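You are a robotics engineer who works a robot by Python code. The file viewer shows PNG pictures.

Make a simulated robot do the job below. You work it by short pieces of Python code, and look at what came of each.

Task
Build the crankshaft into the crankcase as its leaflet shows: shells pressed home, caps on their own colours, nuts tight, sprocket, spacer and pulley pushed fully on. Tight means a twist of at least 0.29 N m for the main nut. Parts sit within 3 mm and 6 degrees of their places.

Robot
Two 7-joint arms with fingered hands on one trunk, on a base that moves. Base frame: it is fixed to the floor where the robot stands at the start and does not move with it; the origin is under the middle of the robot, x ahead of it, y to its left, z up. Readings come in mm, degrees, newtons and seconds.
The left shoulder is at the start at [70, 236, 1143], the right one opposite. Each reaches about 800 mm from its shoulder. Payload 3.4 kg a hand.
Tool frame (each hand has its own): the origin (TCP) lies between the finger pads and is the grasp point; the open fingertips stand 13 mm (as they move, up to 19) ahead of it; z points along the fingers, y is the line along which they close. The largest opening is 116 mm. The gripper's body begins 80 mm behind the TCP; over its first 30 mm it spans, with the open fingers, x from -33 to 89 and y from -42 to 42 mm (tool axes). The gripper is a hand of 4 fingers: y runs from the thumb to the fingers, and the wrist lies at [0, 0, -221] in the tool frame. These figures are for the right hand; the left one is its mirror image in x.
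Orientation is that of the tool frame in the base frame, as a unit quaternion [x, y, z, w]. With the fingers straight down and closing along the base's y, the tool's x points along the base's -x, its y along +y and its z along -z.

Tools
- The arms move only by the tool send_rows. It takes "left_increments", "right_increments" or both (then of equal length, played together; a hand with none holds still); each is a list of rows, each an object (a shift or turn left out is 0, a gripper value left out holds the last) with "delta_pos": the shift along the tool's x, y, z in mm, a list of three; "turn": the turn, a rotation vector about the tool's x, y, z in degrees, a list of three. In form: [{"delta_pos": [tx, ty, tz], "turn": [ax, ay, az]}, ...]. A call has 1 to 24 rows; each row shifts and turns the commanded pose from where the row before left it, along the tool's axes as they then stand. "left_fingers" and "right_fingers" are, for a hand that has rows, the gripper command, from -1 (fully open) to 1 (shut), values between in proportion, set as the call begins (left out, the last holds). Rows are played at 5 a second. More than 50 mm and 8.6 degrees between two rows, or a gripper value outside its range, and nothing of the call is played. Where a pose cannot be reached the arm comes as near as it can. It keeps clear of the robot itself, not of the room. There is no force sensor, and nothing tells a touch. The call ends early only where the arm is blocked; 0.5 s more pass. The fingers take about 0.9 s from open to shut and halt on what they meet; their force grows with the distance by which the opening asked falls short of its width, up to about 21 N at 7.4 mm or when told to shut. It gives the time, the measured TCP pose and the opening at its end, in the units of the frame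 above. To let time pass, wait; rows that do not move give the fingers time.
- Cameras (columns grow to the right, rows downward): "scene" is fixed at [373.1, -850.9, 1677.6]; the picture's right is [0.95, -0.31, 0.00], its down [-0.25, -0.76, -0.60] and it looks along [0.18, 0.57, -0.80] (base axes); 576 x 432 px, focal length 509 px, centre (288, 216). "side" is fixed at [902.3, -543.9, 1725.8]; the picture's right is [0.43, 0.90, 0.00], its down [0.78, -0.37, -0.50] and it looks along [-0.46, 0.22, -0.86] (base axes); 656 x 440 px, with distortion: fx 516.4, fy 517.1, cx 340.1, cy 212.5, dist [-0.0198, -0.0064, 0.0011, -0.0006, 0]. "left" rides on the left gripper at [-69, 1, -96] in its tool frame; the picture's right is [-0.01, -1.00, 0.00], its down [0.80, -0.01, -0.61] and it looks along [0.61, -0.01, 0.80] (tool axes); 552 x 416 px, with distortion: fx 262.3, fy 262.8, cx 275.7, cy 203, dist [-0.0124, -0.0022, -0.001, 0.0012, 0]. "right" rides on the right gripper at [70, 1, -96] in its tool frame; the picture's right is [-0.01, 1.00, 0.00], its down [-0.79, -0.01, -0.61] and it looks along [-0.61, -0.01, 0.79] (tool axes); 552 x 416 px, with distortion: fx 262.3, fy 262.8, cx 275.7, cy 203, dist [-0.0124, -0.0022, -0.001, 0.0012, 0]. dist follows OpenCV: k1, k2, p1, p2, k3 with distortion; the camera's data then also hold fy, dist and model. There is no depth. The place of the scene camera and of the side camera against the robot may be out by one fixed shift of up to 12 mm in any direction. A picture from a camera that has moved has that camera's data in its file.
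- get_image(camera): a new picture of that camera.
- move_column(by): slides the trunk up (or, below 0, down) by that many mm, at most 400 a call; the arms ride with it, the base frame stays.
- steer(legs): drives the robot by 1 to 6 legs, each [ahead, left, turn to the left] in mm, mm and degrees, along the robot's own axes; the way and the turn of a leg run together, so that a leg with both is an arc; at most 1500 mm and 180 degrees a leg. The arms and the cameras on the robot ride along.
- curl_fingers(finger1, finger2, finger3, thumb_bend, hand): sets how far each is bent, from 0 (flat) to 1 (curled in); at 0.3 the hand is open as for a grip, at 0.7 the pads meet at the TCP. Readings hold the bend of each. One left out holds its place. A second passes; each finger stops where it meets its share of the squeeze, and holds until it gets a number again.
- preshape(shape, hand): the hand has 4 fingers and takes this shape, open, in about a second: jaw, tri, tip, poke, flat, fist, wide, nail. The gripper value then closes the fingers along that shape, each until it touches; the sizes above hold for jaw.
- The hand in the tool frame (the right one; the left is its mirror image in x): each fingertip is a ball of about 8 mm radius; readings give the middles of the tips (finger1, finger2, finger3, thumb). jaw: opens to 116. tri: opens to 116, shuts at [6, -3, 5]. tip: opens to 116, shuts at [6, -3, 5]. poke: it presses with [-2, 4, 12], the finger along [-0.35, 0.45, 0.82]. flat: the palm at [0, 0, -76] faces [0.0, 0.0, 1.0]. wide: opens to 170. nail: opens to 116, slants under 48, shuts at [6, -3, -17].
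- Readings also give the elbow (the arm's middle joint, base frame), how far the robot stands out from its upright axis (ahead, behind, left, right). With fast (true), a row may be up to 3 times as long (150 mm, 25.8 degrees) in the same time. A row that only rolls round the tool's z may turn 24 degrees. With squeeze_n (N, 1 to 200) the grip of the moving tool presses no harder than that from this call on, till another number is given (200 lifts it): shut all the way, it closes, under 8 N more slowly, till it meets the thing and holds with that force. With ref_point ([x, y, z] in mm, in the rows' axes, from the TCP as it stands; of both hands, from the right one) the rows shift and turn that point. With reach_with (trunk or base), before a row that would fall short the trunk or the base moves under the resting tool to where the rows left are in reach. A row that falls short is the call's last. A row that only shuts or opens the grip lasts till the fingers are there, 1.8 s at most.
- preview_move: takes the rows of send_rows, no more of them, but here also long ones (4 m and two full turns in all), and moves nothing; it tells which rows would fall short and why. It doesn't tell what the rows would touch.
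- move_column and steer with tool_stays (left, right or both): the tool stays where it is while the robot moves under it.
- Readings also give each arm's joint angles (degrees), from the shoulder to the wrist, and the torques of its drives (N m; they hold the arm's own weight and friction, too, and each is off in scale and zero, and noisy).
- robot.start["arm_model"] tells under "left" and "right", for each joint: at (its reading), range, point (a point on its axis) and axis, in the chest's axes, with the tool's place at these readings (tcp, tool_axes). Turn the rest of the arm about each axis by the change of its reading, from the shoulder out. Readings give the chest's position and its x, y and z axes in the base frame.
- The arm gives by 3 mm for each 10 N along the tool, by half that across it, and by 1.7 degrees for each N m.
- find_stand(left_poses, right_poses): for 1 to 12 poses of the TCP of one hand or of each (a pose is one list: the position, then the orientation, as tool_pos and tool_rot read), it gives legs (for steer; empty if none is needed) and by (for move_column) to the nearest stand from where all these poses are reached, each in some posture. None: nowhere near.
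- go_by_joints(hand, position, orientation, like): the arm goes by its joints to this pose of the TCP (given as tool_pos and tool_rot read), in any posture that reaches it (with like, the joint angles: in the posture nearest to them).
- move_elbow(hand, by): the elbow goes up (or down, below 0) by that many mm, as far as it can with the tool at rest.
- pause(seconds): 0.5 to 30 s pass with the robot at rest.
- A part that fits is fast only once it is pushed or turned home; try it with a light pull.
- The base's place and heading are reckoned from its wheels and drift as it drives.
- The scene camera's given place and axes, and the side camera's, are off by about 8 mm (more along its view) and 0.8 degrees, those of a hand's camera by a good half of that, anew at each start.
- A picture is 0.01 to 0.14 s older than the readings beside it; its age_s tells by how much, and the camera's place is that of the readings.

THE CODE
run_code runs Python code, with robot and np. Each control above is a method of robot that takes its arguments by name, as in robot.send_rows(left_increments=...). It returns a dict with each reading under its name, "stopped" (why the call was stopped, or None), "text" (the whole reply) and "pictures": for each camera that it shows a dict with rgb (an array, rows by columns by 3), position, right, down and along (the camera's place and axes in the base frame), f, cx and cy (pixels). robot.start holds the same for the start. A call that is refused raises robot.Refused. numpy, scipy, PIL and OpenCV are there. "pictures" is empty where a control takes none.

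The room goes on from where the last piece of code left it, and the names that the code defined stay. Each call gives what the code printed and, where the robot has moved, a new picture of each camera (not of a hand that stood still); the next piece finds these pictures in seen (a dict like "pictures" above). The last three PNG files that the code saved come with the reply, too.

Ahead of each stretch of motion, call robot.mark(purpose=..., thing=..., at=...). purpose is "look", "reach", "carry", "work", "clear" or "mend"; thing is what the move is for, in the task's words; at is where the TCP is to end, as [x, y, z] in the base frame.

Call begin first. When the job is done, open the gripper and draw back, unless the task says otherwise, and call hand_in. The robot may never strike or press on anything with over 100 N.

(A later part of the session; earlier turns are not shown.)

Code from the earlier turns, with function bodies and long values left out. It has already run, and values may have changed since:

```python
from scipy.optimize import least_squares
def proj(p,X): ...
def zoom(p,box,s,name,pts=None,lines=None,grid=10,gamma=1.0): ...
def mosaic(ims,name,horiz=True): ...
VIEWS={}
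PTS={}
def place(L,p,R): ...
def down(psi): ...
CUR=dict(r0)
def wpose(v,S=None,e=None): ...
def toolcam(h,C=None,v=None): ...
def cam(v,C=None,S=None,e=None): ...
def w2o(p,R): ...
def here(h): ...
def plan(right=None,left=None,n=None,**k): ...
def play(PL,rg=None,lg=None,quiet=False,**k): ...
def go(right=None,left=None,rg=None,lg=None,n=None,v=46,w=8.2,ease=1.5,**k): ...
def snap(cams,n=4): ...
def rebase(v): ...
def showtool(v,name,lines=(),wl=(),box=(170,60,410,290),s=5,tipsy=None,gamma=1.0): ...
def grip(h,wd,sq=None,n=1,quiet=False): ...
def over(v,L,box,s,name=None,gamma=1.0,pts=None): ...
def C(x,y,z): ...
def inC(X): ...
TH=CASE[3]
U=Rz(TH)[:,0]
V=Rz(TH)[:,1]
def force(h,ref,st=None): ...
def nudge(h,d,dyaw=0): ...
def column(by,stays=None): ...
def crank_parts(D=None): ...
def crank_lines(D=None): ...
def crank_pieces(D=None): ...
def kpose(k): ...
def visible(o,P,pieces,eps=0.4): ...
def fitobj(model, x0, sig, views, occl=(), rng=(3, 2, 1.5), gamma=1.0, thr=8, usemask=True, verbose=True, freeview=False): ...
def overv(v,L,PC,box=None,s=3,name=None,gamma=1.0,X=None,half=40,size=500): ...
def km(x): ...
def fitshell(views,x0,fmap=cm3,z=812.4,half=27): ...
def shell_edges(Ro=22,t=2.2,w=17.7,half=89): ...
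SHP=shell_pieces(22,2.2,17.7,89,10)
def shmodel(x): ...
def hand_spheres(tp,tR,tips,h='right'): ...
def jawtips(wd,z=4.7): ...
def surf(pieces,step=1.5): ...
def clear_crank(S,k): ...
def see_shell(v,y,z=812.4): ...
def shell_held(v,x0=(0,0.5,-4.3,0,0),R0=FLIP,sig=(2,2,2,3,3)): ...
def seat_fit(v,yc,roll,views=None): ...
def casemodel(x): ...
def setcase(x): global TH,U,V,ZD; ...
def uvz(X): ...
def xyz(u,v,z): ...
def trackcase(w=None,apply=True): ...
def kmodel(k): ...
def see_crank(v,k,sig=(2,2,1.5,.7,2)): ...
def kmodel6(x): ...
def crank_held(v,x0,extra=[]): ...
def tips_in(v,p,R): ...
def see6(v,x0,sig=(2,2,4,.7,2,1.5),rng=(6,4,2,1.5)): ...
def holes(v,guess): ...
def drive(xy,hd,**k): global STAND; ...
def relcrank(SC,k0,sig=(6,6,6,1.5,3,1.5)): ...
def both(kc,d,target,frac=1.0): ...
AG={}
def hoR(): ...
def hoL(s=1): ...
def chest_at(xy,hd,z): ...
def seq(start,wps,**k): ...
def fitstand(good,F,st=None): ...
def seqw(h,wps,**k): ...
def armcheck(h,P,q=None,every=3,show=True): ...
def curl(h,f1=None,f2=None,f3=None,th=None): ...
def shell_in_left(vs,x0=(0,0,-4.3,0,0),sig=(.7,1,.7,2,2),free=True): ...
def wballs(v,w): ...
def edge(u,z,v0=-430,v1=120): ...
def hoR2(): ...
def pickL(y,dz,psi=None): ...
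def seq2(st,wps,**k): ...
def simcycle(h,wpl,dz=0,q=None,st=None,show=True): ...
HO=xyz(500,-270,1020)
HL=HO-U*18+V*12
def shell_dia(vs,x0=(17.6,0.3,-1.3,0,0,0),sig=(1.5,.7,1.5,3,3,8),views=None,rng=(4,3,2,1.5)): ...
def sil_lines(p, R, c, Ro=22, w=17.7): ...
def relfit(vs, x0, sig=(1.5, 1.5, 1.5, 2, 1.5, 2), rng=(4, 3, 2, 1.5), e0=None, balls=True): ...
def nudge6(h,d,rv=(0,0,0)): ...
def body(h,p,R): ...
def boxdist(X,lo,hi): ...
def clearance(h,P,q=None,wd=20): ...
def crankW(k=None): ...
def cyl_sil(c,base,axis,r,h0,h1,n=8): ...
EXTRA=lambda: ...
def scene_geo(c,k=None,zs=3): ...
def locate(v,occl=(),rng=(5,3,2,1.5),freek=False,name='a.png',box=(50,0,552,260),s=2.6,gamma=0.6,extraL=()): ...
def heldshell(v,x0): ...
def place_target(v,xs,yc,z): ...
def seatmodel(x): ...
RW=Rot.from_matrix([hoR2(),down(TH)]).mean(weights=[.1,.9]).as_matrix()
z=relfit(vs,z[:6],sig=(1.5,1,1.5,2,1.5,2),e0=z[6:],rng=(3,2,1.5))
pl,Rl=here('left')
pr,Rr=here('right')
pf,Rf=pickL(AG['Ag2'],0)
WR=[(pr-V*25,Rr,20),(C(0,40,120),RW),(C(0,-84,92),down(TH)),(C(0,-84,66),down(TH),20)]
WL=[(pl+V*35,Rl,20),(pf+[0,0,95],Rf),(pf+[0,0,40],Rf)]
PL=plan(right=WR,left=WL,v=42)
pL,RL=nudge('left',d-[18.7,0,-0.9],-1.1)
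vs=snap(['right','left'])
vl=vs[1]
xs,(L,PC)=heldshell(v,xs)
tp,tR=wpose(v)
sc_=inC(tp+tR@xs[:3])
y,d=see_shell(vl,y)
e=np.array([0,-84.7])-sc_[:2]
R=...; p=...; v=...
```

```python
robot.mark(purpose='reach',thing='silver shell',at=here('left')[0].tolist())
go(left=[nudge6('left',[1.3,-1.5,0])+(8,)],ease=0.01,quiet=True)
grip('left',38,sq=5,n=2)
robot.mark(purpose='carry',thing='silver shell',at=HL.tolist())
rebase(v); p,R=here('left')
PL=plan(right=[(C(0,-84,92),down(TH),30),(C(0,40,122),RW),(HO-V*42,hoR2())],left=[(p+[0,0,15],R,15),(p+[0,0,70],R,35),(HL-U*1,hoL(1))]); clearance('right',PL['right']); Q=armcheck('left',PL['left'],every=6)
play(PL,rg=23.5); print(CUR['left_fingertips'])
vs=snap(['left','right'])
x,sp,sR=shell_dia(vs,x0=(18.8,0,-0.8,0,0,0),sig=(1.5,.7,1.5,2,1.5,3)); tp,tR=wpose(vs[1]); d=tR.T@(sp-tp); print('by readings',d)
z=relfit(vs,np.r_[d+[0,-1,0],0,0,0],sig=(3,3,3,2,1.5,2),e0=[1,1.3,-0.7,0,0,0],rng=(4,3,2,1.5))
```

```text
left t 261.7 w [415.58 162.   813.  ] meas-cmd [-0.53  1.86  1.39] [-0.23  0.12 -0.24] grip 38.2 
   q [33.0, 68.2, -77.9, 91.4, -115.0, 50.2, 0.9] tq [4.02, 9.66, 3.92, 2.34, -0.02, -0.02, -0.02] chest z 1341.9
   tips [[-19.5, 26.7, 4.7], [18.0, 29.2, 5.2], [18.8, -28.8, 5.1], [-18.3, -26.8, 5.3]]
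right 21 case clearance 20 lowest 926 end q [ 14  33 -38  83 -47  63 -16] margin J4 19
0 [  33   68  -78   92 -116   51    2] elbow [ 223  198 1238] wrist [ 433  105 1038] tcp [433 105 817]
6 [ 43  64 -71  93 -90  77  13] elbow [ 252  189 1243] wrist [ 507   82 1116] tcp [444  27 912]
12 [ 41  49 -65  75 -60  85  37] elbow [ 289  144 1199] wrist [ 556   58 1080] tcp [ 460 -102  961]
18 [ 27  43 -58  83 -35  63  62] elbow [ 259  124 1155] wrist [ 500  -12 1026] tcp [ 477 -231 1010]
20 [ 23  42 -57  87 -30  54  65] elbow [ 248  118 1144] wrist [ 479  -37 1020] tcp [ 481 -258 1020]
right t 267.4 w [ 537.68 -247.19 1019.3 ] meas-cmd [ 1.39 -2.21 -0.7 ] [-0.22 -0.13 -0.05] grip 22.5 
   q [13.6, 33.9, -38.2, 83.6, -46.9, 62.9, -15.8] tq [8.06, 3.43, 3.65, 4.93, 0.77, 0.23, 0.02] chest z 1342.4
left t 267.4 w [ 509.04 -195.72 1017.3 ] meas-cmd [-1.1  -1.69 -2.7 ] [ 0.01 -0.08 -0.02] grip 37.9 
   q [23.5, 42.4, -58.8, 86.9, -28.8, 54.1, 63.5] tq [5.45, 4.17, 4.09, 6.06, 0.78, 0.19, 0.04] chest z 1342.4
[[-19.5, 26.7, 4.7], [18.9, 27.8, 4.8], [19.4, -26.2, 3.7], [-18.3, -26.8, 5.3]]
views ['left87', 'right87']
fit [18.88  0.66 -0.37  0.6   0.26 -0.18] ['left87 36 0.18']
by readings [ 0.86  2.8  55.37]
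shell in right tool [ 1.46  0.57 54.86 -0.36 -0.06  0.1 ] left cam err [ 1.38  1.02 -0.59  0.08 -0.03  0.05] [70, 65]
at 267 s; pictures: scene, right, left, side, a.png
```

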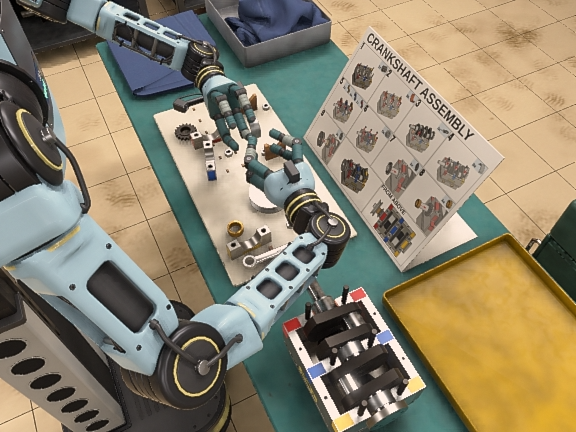

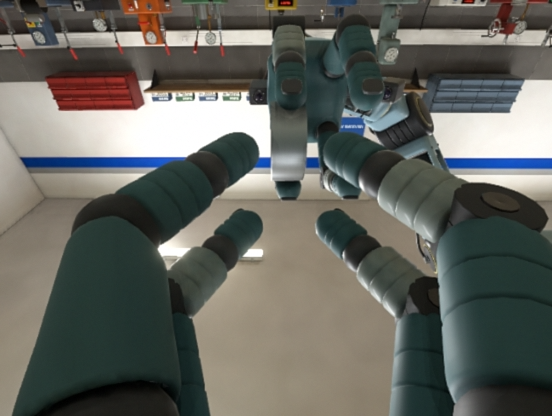

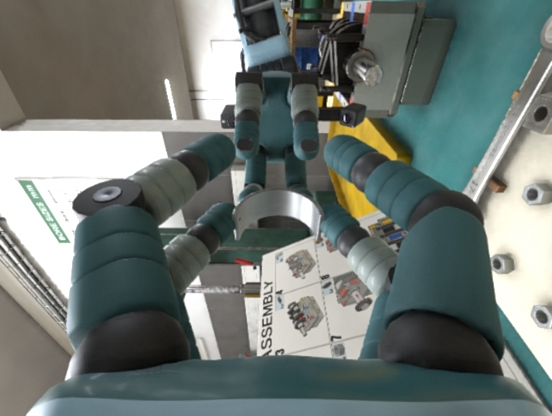

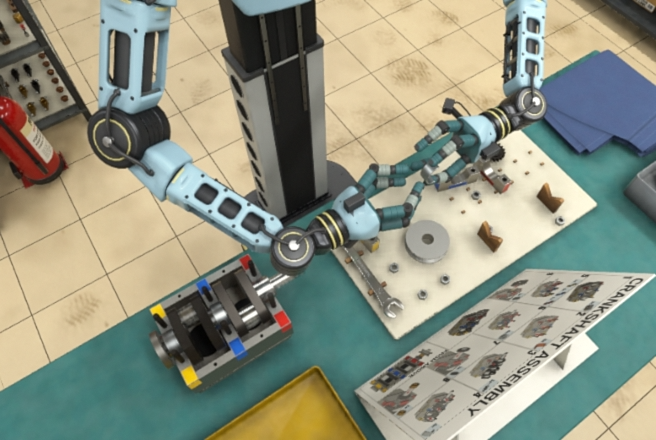

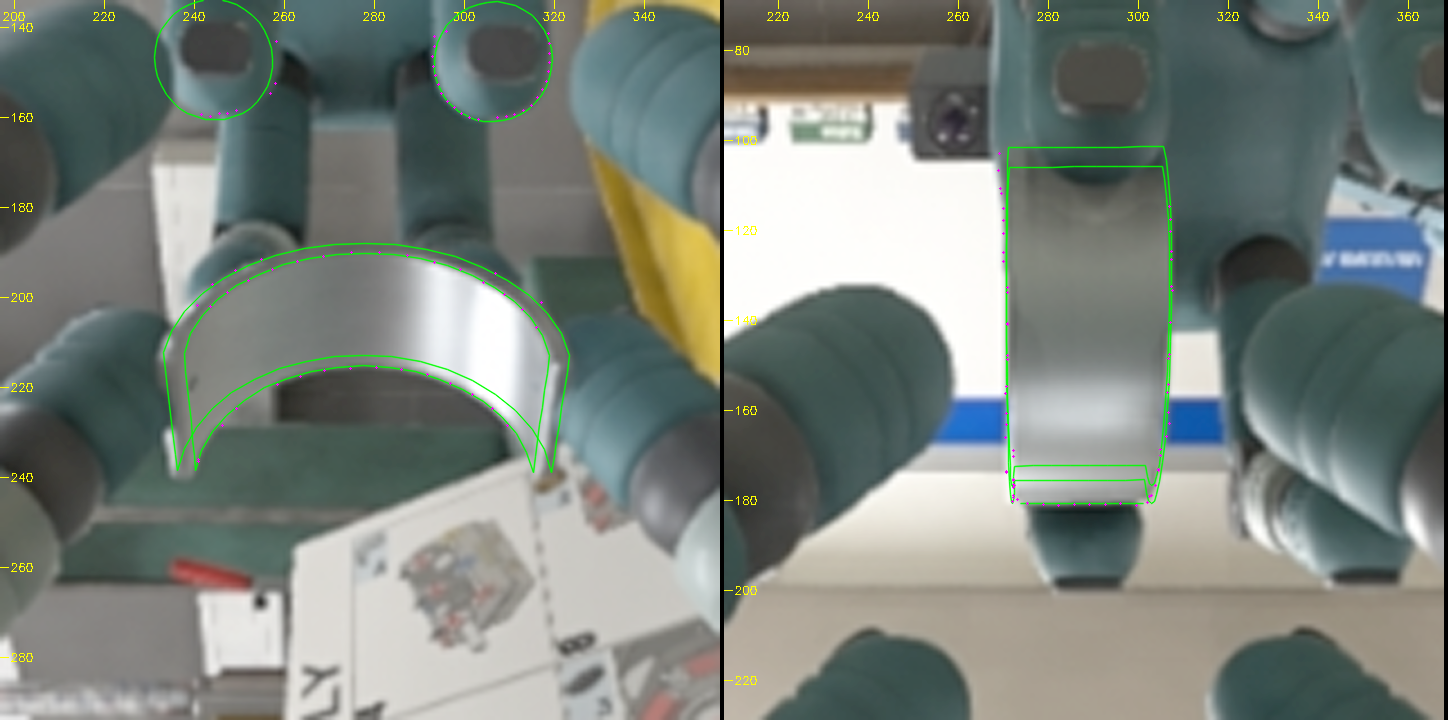

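```python
p,R=nudge6('right',[0.9,0.3,41.6])
robot.mark(purpose='reach',thing='silver shell',at=p.tolist())
go(right=[(p-V*18,R,20),(p,R,10)],ease=1); print(CUR['right_fingertips'],CUR['left_fingertips'])
vs=snap(['left','right'])
z=relfit(vs,[0,0,14,0,0,0],sig=(3,3,3,2,1.5,2),e0=z[6:],rng=(4,3,2,1.5))
```

```text
right t 268.7 w [ 529.22 -204.98 1019.3 ] meas-cmd [-1.13 -1.2   0.2 ] [-0.11 -0.12  0.06] grip 22.5 
   q [15.0, 29.6, -41.4, 83.8, -49.7, 58.4, -14.5] tq [8.64, 1.58, 3.12, 5.59, 0.68, 0.14, 0.04] chest z 1342.4
[[18.8, 20.4, 4.4], [-19.0, 20.7, 4.9], [-19.3, -19.7, 4.6], [19.6, -19.6, 5.1]] [[-19.5, 26.7, 4.7], [19.6, 26.7, 5.3], [18.0, -27.2, 5.5], [-18.3, -26.8, 5.3]]
views ['left88', 'right88']
shell in right tool [ 1.38 -1.53 13.67  0.28 -0.02  0.42] left cam err [ 0.85  1.93 -0.94 -0.03  0.04 -0.  ] [60, 43]
at 269 s; pictures: scene, right, side, a.png
```

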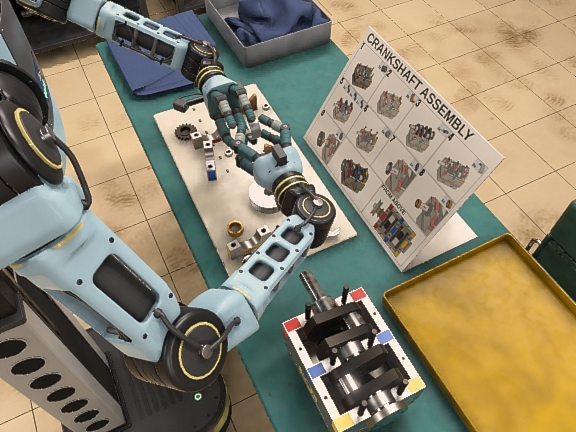

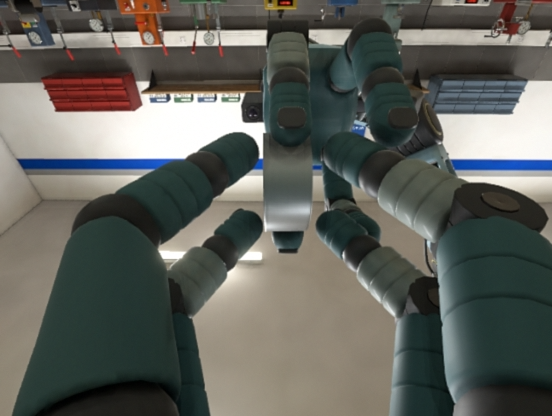

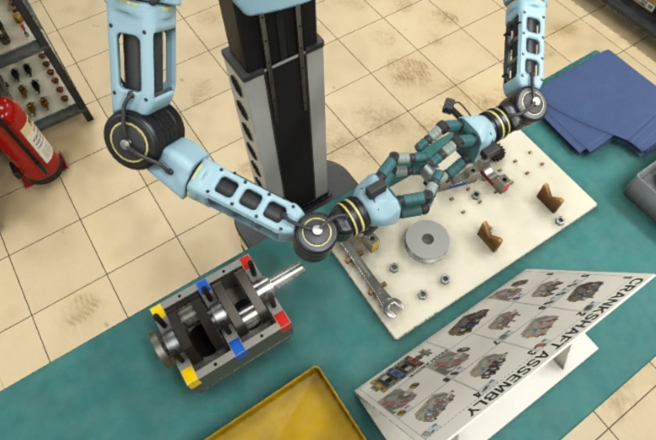

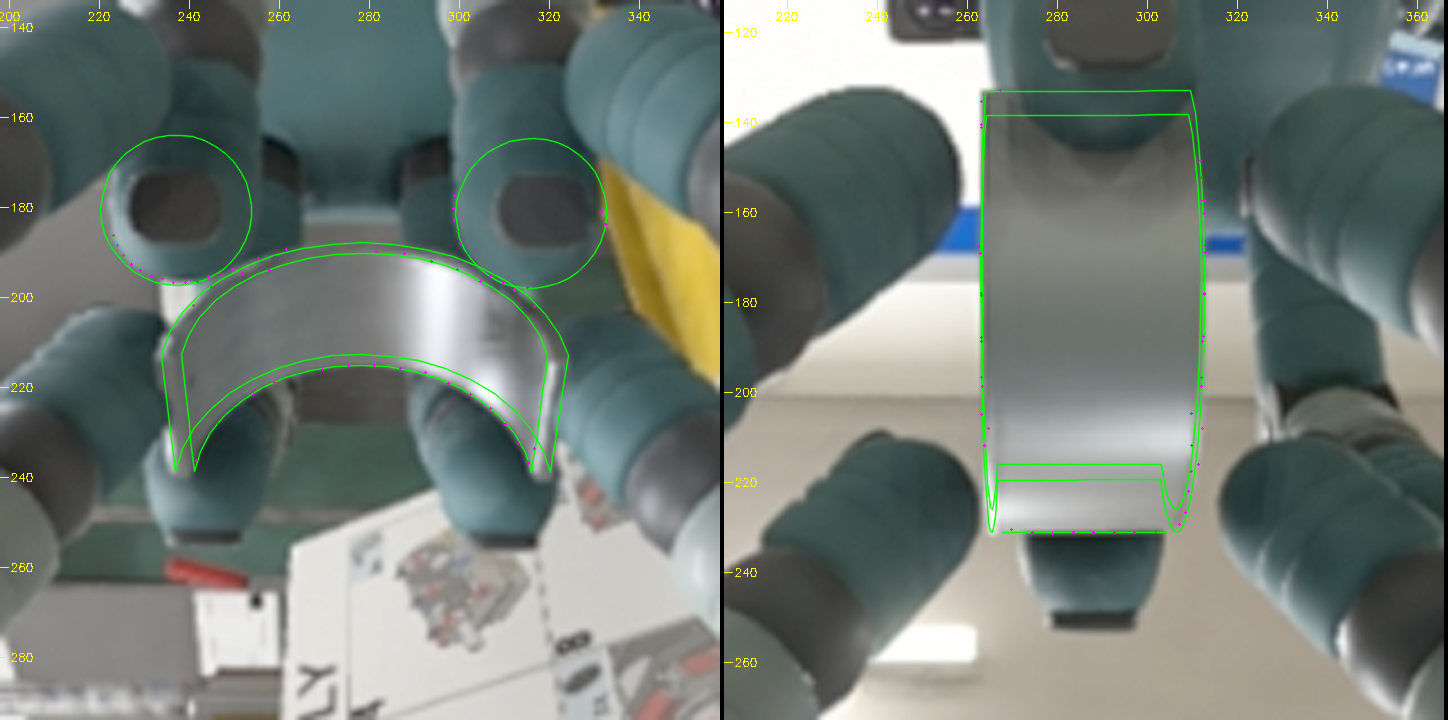

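```python
go(right=[nudge6('right',[1.2,-1.3,0.2],[0,0,0.3])+(8,)],ease=0.01,quiet=True)
vs=snap(['left','right'])
z=relfit(vs,[0,0,13.6,0,0,0],sig=(3,3,3,2,1.5,2),e0=z[6:],rng=(3,2,1.5))
if abs(z[0])<0.8 and abs(z[1])<1.6 and abs(z[2]-13.6)<1.2:
    grip('right',13,sq=3,n=2); vs=snap(['left','right'])
    z=relfit(vs,z[:6],sig=(2,2,2,2,1.5,2),e0=z[6:],rng=(3,2,1.5))
```

```text
views ['left89', 'right89']
shell in right tool [ 0.56 -0.63 12.54  0.84  0.16  0.7 ] left cam err [ 0.99  1.06 -0.52 -0.02  0.03  0.  ] [63, 49]
right t 271.3 w [ 529.72 -205.38 1017.  ] meas-cmd [-1.89 -1.99 -0.9 ] [-0.11 -0.48  0.11] grip 16.9 
   q [15.2, 29.5, -41.4, 83.4, -49.7, 58.5, -14.6] tq [7.67, 2.05, 2.86, 4.84, 0.61, 0.57, -0.04] chest z 1342.4
   tips [[17.7, 15.5, 3.6], [-18.7, 15.5, 3.5], [-18.7, -15.9, 3.7], [19.1, -15.8, 3.8]]
views ['left90', 'right90']
shell in right tool [ 0.7   0.28 12.45  0.99  0.07 -0.83] left cam err [ 0.76  1.23 -1.06 -0.02  0.04  0.03] [56, 21]
at 271 s; pictures: scene, right, side, a.png
```

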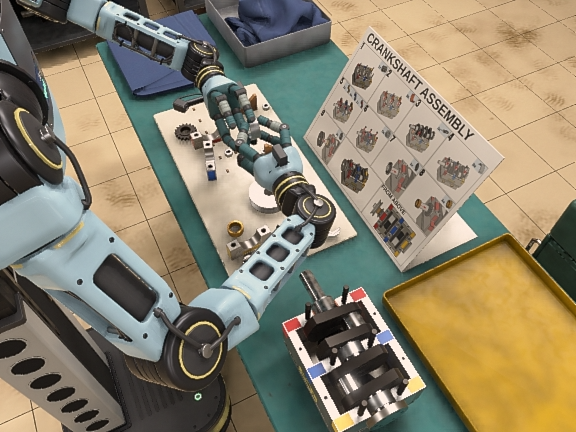

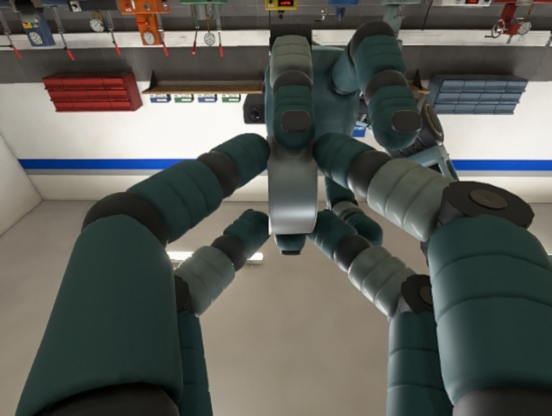

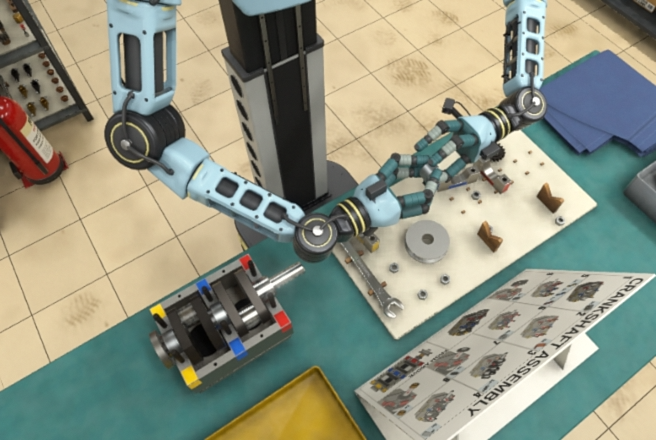

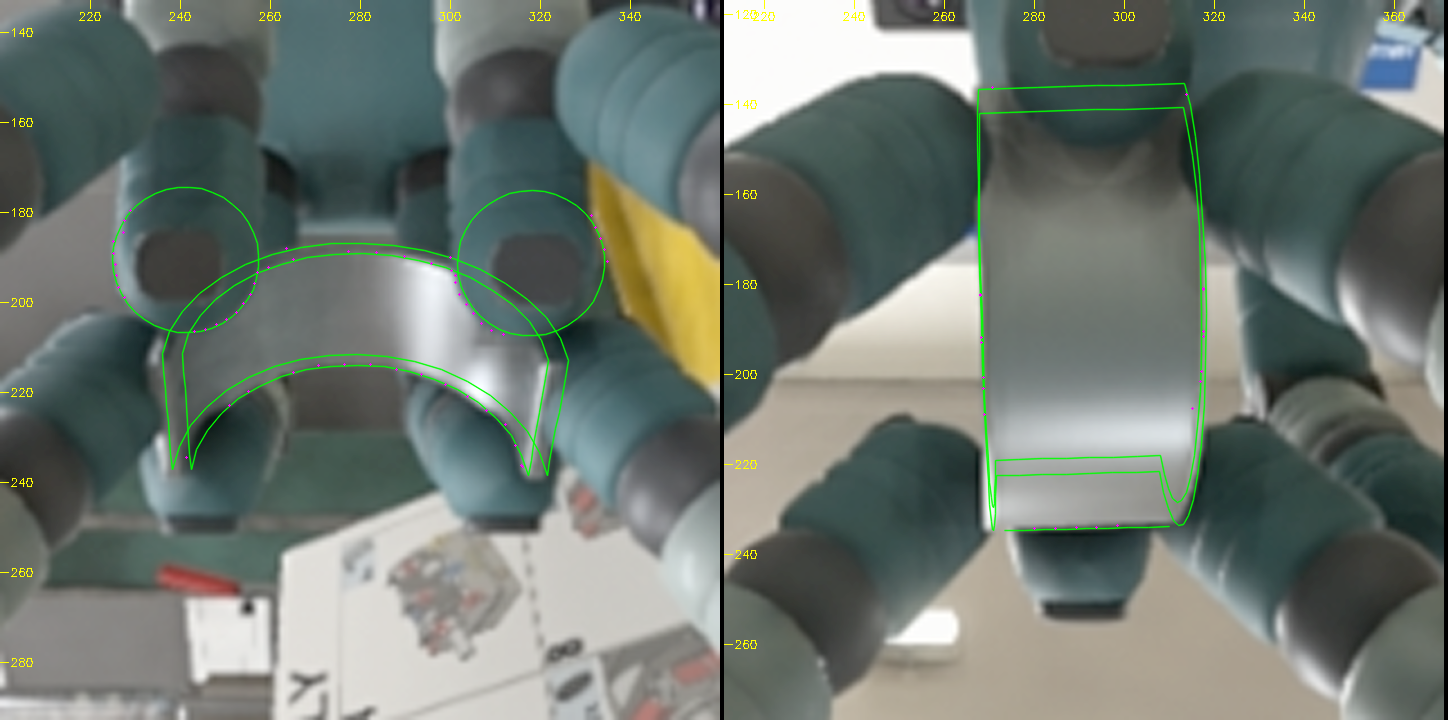

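```python
pl,Rl=here('left')
robot.mark(purpose='clear',thing='silver shell',at=(pl+V*35).tolist())
grip('left',58,n=2,quiet=True); print(CUR['right_fingertips'],CUR['right_grip_width'])
vs=snap(['left','right']); z=relfit(vs,z[:6],sig=(1.5,1,1.5,2,1.5,2),e0=z[6:],rng=(3,2,1.5))
assert abs(z[0])<1.3 and abs(z[2]-13)<1.5
rebase(vs[0]); rebase(vs[1]); pl,Rl=here('left'); pr,Rr=here('right')
CAP={}
for n,a,b in(('red','capR_N','capR_F'),('blue','capB_R','capB_L'),('yellow','capY_N','capY_F')):
    dd=PTS[b]-PTS[a]; CAP[n]=np.r_[(PTS[a]+PTS[b])[:2]/2,825.8,np.degrees(np.arctan2(dd[1],dd[0]))]
print(CAP)
def pickC(c,dz,depth=10):
    R=down(c[3]+90); return c[:3]-R@[19,0,4.7-depth]+[0,0,dz],R
pf,Rf=pickC(CAP['red'],45)
WR=[(pr-V*25,Rr,20),(C(0,130,120),RW),(C(0,84,92),down(TH)),(C(0,84,64),down(TH),20)]; WL=[(pl+V*35,Rl,20),(pf+[0,0,45],Rf),(pf,Rf)]
PL=plan(right=WR,left=WL,v=42); clearance('right',PL['right']); Q=armcheck('left',PL['left'],every=6)
```

```text
[[17.7, 15.5, 3.6], [-18.7, 15.5, 3.5], [-18.7, -15.9, 3.7], [18.7, -14.7, 3.7]] 16.6
views ['left91', 'right91']
shell in right tool [-0.04  0.49 12.88  0.44  0.32 -0.35] left cam err [ 0.9   0.74  0.09 -0.02  0.01  0.03] [91, 19]
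{'red': array([476.47,  26.15, 825.8 ,   7.5 ]), 'blue': array([456.93, -50.42, 825.8 ,  81.48]), 'yellow': array([ 481.27, -293.75,  825.8 ,   11.63])}
right 20 case clearance 31 lowest 924 end q [  35   69  -57  113 -114   79  131] margin J4 15
0 [ 23  43 -59  86 -29  55  63] elbow [ 249  122 1148] wrist [ 479  -31 1018] tcp [ 480 -253 1018]
6 [ 37  49 -64  81 -48  71  58] elbow [ 280  145 1191] wrist [ 536   31 1071] tcp [ 479 -165  988]
12 [ 49  54 -73  91 -81  75  50] elbow [ 292  162 1229] wrist [ 541   14 1134] tcp [477 -85 946]
18 [  48   58  -84  103 -119   67   49] elbow [ 277  173 1232] wrist [ 476  -16 1100] tcp [476 -16 879]
19 [  47   57  -85  101 -120   65   49] elbow [ 278  169 1226] wrist [ 476  -16 1087] tcp [476 -16 866]
at 273 s; pictures: scene, left, side, a.png
```

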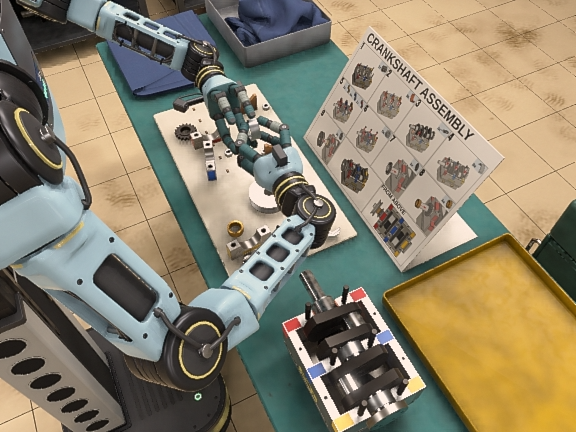

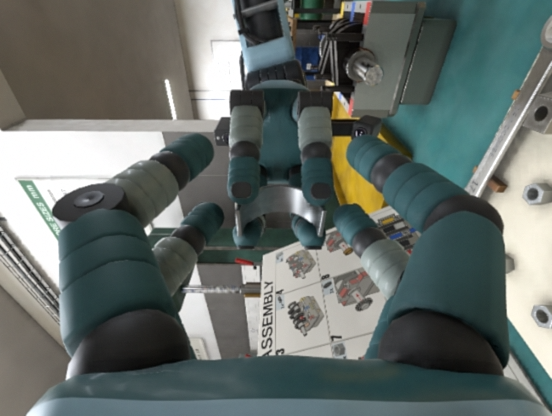

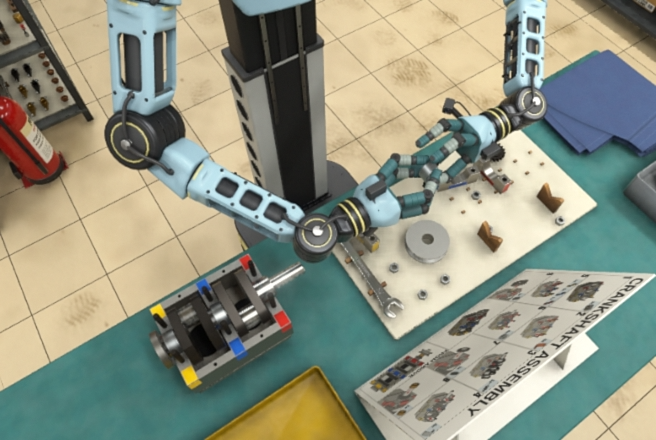

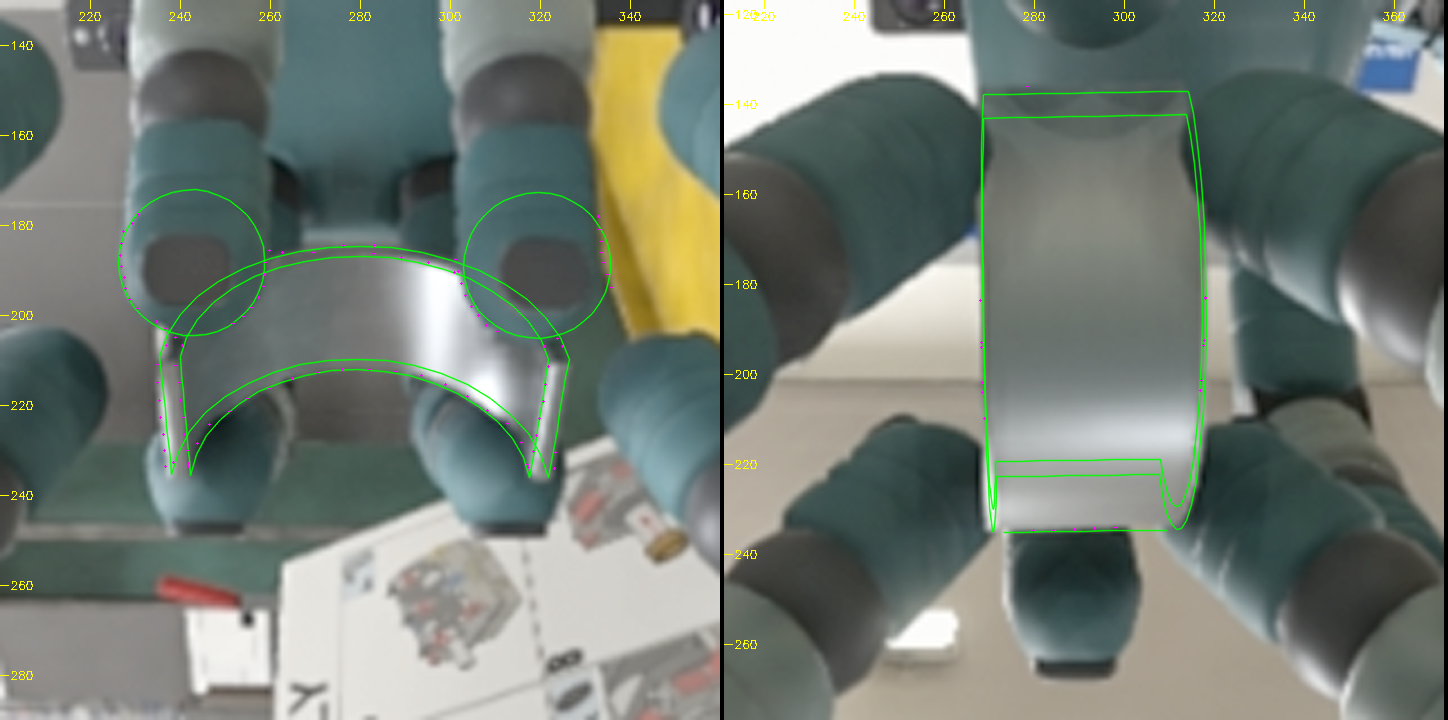

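```python
robot.mark(purpose='carry',thing='silver shell',at=C(0,84,48).tolist())
play(PL,lg=104); print(CUR['right_fingertips'])
vs=snap(['right','left']); v=vs[0]; vl=vs[1]
xs,(L,PC)=heldshell(v,z[:6]); locate(v,PC,box=(0,0,452,260),s=2.2); tp,tR=wpose(v); print('shell in case',inC(tp+tR@xs[:3]))
```

```text
right t 277.8 w [ 556.81 -520.05  963.1 ] meas-cmd [ 1.75  0.88 -0.22] [0.1  0.24 0.06] grip 14.0 
   q [36.1, 69.0, -57.9, 113.1, -113.4, 79.2, 131.5] tq [7.86, 6.51, 5.55, 2.28, 0.06, 0.02, 0.0] chest z 1342.4
left t 277.8 w [476.33  47.72 866.6 ] meas-cmd [2.31 2.76 1.1 ] [-0.18  0.31  0.29] grip 104.7 
   q [46.5, 57.4, -82.8, 100.4, -119.4, 65.8, 47.2] tq [5.95, 4.74, 4.74, 2.91, 0.02, -0.06, -0.02] chest z 1342.4
[[18.6, 15.3, 5.3], [-18.7, 15.5, 3.5], [-18.6, -15.0, 3.9], [18.6, -15.9, 5.2]]
views ['right92', 'left92']
fit [ 3.89 -0.15 10.27  0.35  0.1   0.05] ['right92 21 0.30']
right92 n 196 med 0.35 eps [ 0.49  1.23 -0.41  0.03 -0.04  0.07] crank 
tool in case [ 1.82 86.24 63.43] [0.13 0.2  0.09] cmd [-0. 84. 64.]
shell in case [-2.1  86.12 53.17]
at 278 s; pictures: scene, right, left, side, a.png
```

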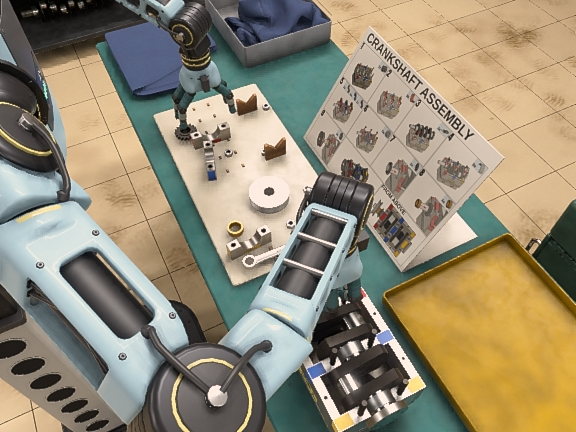

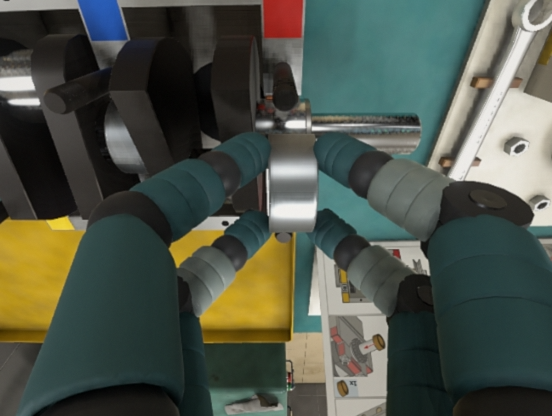

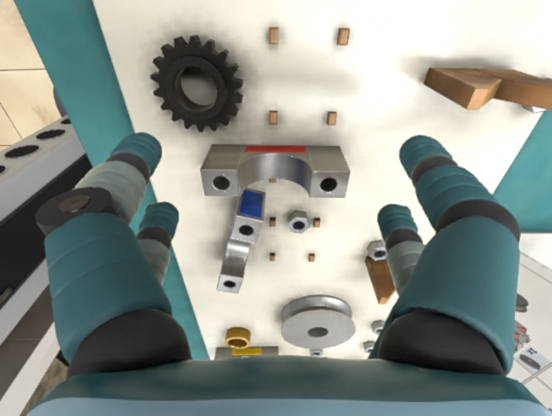

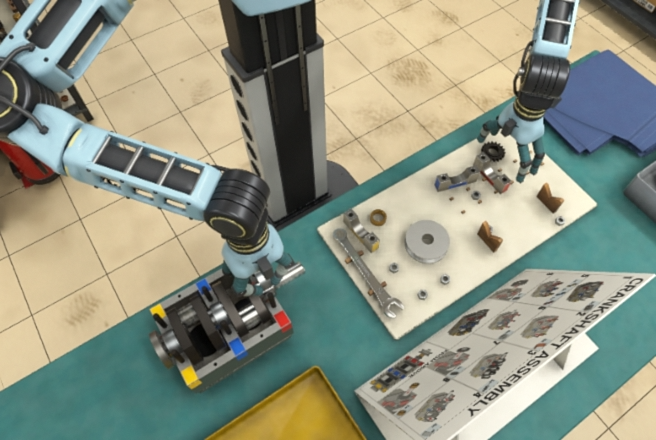

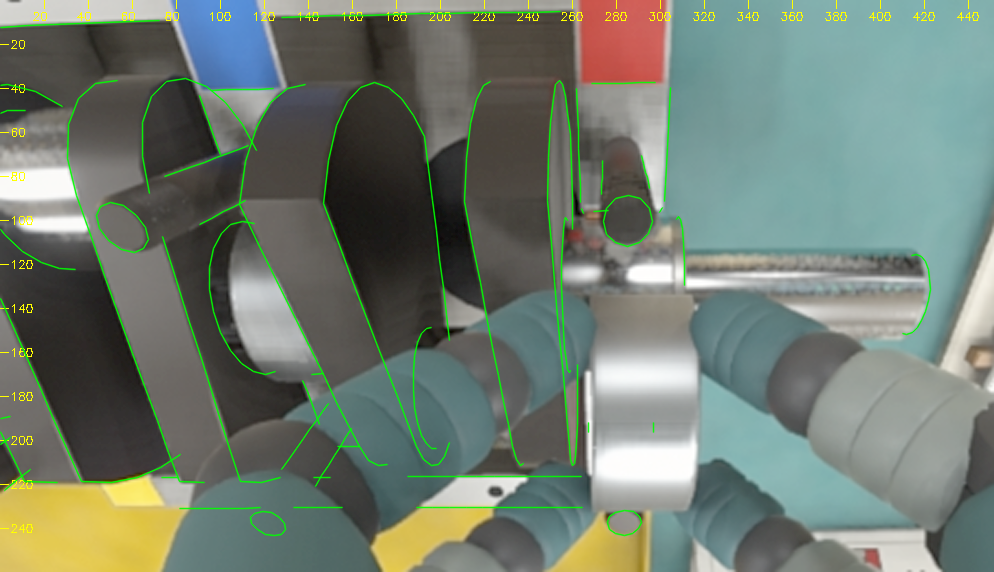

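```python
def rowedge(v,r0,c0=280,c1=304,rg=4):
    g=VIEWS[v]['pic']['rgb'][:,c0:c1].astype(float); d=np.linalg.norm(g[1:]-g[:-1],axis=2); d=np.median(d,1); i=r0-rg+np.argmax(d[r0-rg:r0+rg]); w=d[i-1:i+2]; return (w*np.arange(i,i+3)).sum()/w.sum()
def shell_xz(v):
    t,b=rowedge(v,135),rowedge(v,232); tc=toolcam('right',v=v)
    def f(x):
        p=np.array([x[0],0,x[1]]); S=sil_lines(p,np.eye(3),tc['position'])
        return [proj(tc,p+[22,0,-0.4])[0][1]-t,max(proj(tc,l)[4][1] for l in S)-b]
    x=least_squares(f,[0,13]).x; print(v,'rows',round(t,2),round(b,2),'x,z',x); return x
for w in ['right74','right75','right76','right83','right84','right85','right91','right92']: shell_xz(w)
mosaic([zoom(cam(w),(245,115,340,250),5,None,gamma=0.7) for w in ['right91','right92','right85']],'a.png');
```

```text
right74 rows 135.08 232.78 x,z [ 0.66 13.49]
right75 rows 134.73 232.16 x,z [ 0.63 13.91]
right76 rows 131.79 232.66 x,z [ 2.92 11.19]
right83 rows 133.35 232.71 x,z [ 1.86 12.26]
right84 rows 131.85 232.2 x,z [ 2.68 11.71]
right85 rows 131.86 232.07 x,z [ 2.62 11.86]
right91 rows 137.11 234.33 x,z [-0.1  13.32]
right92 rows 134.09 232.24 x,z [ 1.13 13.32]
at 278 s; pictures: a.png
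```

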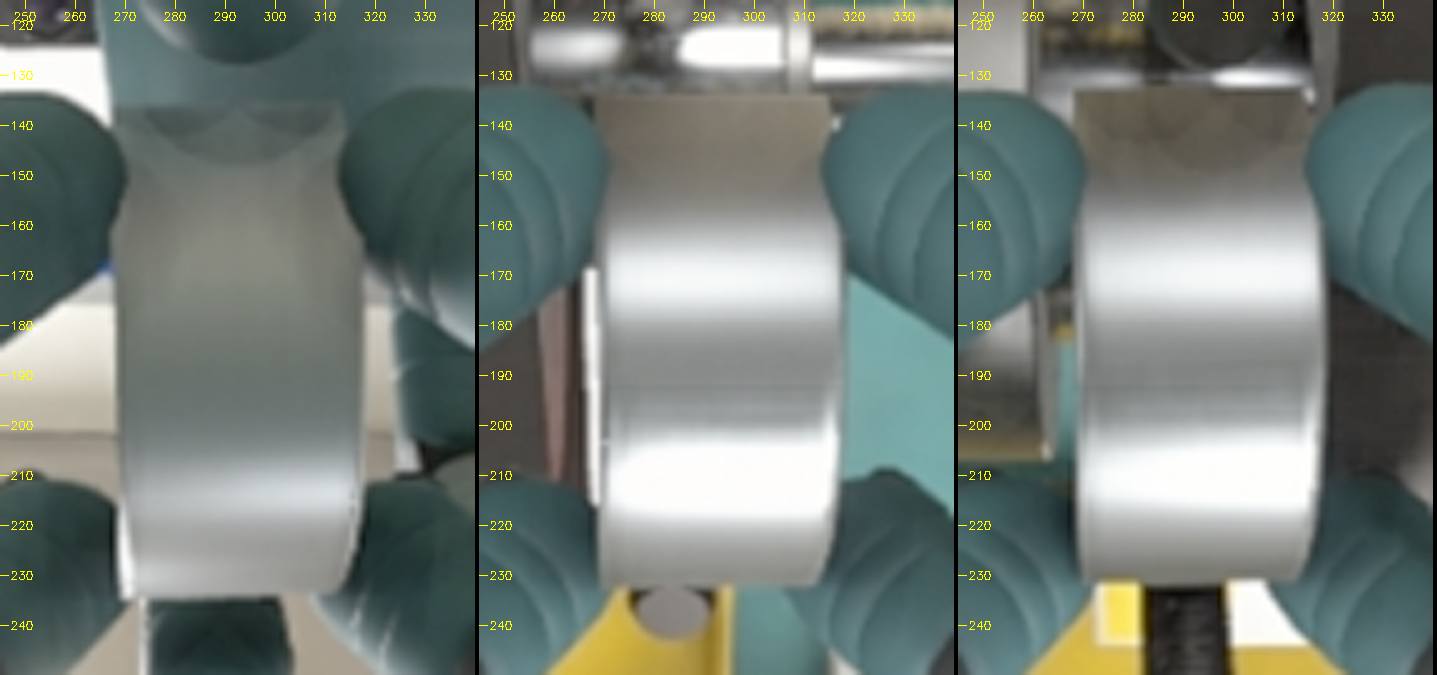

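```python
xs=np.array([0.8,0.2,13.5,0,0,0]); p,R=place_target(v,xs,83.5,48.4)
go(right=[(p,R,10)],ease=1)
v=snap(['right'])[0]; tp,tR=wpose(v); PC=place(SHP,tp+tR@xs[:3],tR); locate(v,PC,name=None); tp,tR=wpose(v); sc_=inC(tp+tR@xs[:3]); print('shell in case',sc_)
e=np.array([0,83.5])-sc_[:2]
if np.abs(e).max()<3.5:
    if np.abs(e).max()>1.2:
        p,R=here('right'); go(right=[(p+U*e[0]*.8+V*e[1]*.8,R,8)],ease=0.01,quiet=True)
    grip('right',30,sq=15,n=2)
    v=snap(['right'])[0]; locate(v,seatmodel([0,84,0,0,0,0])[1],name=None)
    over(v,seatmodel([0,84.1,0,0,0,0])[0],(230,70,350,220),5,'a.png',gamma=0.7)
```

```text
right t 278.7 w [ 553.38 -522.81  947.6 ] meas-cmd [-1.08  1.14 -0.68] [0.13 0.2  0.04] grip 14.0 
   q [34.7, 68.8, -58.8, 112.1, -115.0, 77.1, 131.3] tq [7.35, 6.71, 5.04, 2.68, 0.02, 0.01, 0.04] chest z 1342.4
views ['right93']
right93 n 193 med 0.38 eps [ 0.64  1.08  0.11 -0.03 -0.05  0.11] crank 
tool in case [-0.49 83.16 48.66] [ 0.   -0.08  0.08] cmd [-1.02 81.06 48.97]
shell in case [-1.27 83.36 35.15]
right t 281.7 w [ 555.58 -522.54  947.6 ] meas-cmd [ 0.13  1.18 -0.68] [0.13 0.2  0.04] grip 33.0 
   q [34.8, 68.3, -58.8, 111.7, -115.2, 77.2, 131.3] tq [7.5, 6.51, 5.13, 2.33, 0.07, 0.05, -0.01] chest z 1342.4
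   tips [[18.8, 23.3, 4.2], [-19.3, 23.4, 4.6], [-18.7, -22.6, 5.2], [19.4, -25.4, 5.4]]
views ['right94']
right94 n 230 med 0.36 eps [-0.22  2.   -0.82  0.03 -0.04  0.13] crank 
tool in case [ 1.12 84.35 47.92] [ 0.01 -0.05  0.1 ] cmd [-0.   81.17 48.97]
at 282 s; pictures: scene, right, side, a.png
```

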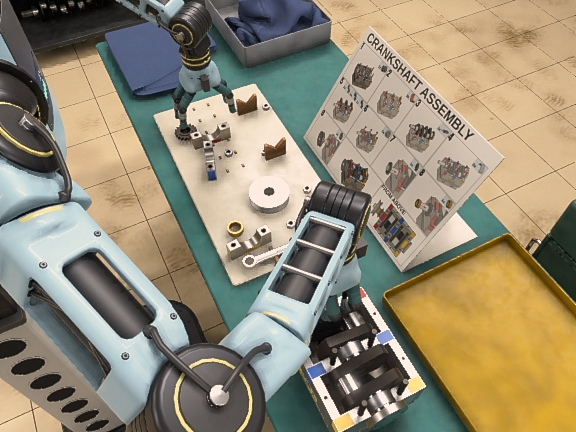

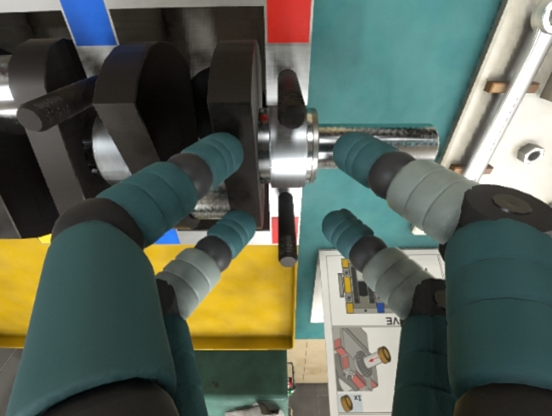

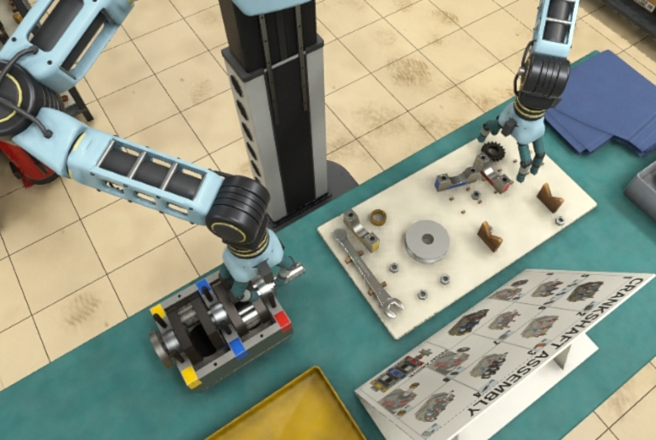

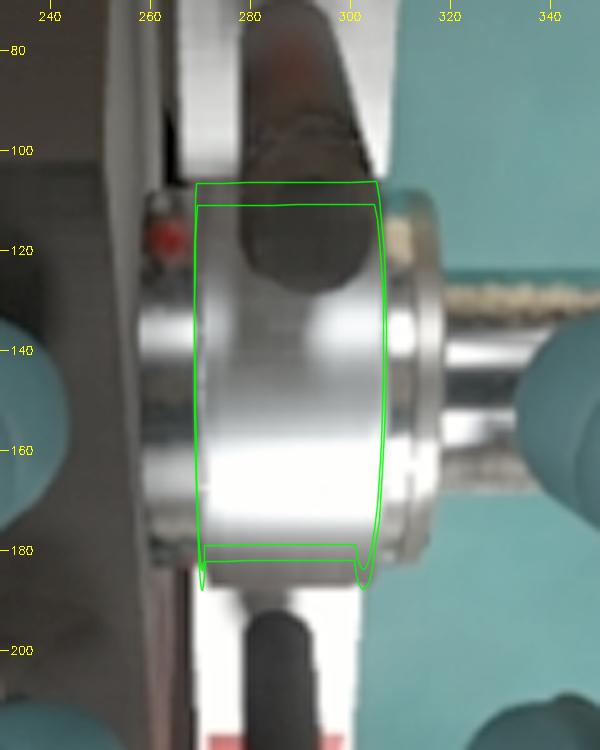

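```python
RP=down(TH+90)
def presspose(yc,z): return C(36,yc+19,z),RP
robot.mark(purpose='work',thing='silver shells, pressed home',at=presspose(84,27)[0].tolist())
rebase(v)
PL=plan(right=[(C(3,86,70),down(TH+5),20),presspose(84,70),presspose(84,44)+(20,)],w=12 if False else 8.2); clearance('right',PL['right'])
play(PL,rg=56,squeeze_n=200); print(CUR['right_fingertips'])
v=snap(['right'])[0]
SEAT=lambda:([l for yc in(-84,0,84) for l in seatmodel([0,yc,-0.3,0,0,0])[0][:2]],[q for yc in(-84,0,84) for q in seatmodel([0,yc,-0.3,0,0,0])[1]])
EXTRA=SEAT
locate(v,box=(50,0,500,330),s=2.4); tp,tR=wpose(v); print([inC(tp+tR@t) for t in VIEWS[v]['tips']])
```

```text
right 15 case clearance 59 lowest 1010 end q [  44   61  -66  103 -115   78   41] margin J4 31
right t 285.2 w [ 586.08 -499.12  942.1 ] meas-cmd [-2.03 -1.96 -1.22] [-0.19  0.31 -0.27] grip 55.6 
   q [44.6, 61.3, -66.7, 103.9, -114.2, 78.4, 41.4] tq [8.68, 4.53, 5.18, 2.14, -0.07, -0.05, 0.06] chest z 1342.0
[[18.8, 35.2, 4.8], [-19.6, 35.0, 4.7], [-19.3, -35.7, 4.7], [18.8, -36.6, 4.9]]
views ['right95']
right95 n 150 med 0.34 eps [-0.13  1.02 -0.21  0.16  0.01  0.25] crank 
tool in case [ 35.16 103.38  43.5 ] [ 0.26  0.26 90.03] cmd [ 36. 103.  44.]
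[array([-0.05, 84.56, 38.88]), array([  0.13, 122.96,  39.01]), array([ 70.83, 122.7 ,  38.61]), array([71.75, 84.6 , 38.38])]
at 285 s; pictures: scene, right, side, a.png
```

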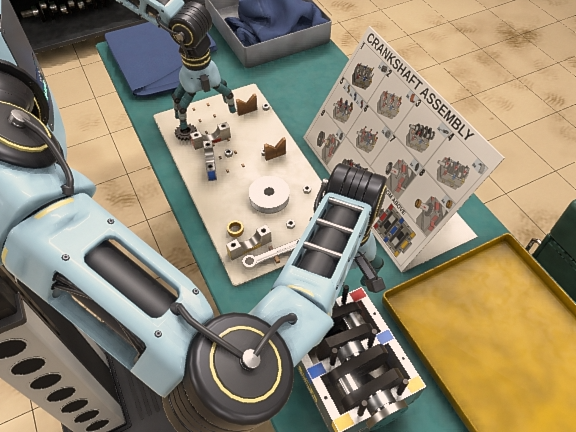

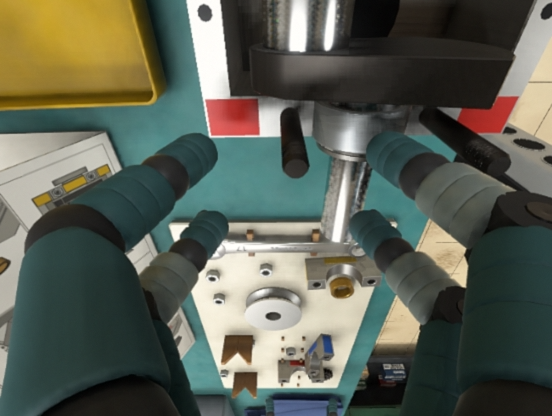

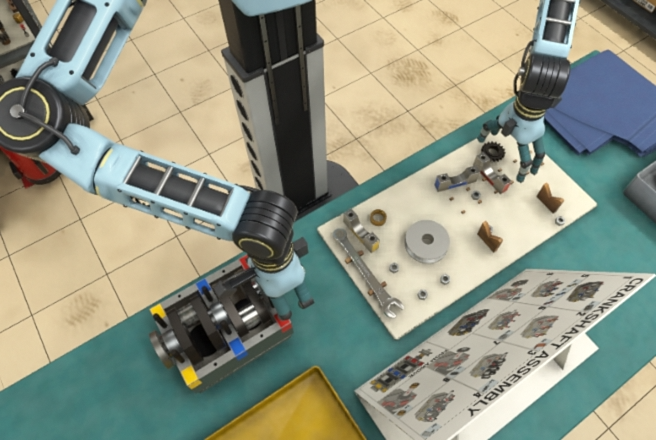

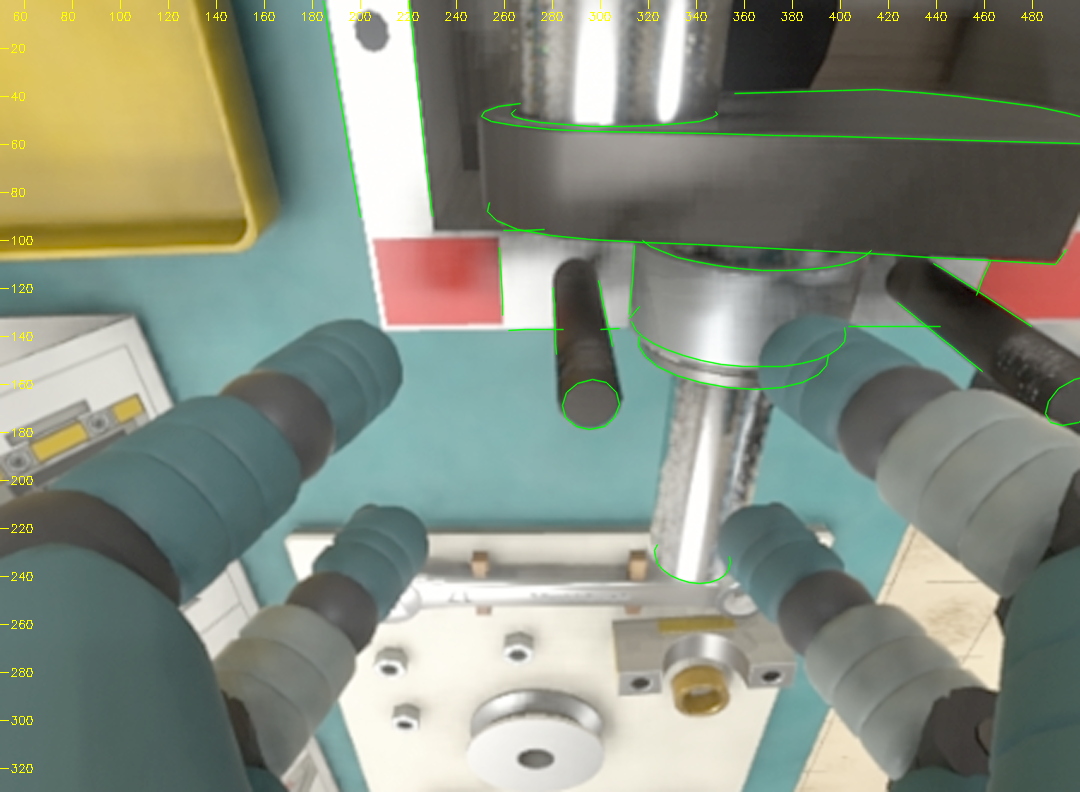

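```python
ref=dict(CUR); p,R=here('right')
go(right=[(p+[0,0,-8],R,8),(p+[0,0,-18],R,5)],ease=1); F=force('right',ref); print(CUR['right_fingertips'],CUR['right_bend'])
v=snap(['right'])[0]; locate(v,box=(200,0,500,260),s=3); tp,tR=wpose(v); print([inC(tp+tR@t) for t in VIEWS[v]['tips']])
```

```text
right t 286.4 w [ 587.29 -498.44  932.2 ] meas-cmd [-0.83 -1.26  6.88] [-0.81  1.   -0.19] grip 55.6 
   q [44.5, 59.0, -67.3, 100.7, -115.0, 78.5, 40.4] tq [2.72, 2.05, -0.38, 0.81, 0.32, -1.34, 0.09] chest z 1343.0
   push on the world F [  0.67   3.09 -21.12] M [ 0.46 -0.34 -0.03]
[[19.2, 36.1, 2.7], [-19.6, 35.0, 4.7], [-19.3, -35.7, 4.7], [18.8, -36.6, 4.9]] [0.51, 0.51, 0.51, 0.51]
views ['right96']
right96 n 137 med 0.35 eps [-0.04  1.37 -0.35  0.14 -0.01  0.18] crank 
tool in case [ 36.49 104.08  33.19] [ 0.22  1.38 90.03] cmd [ 36. 103.  26.]
[array([ 0.35, 84.84, 31.39]), array([  1.39, 123.62,  28.96]), array([ 72.08, 123.35,  27.6 ]), array([73.  , 85.25, 27.78])]
at 286 s; pictures: scene, right, side, a.png
```

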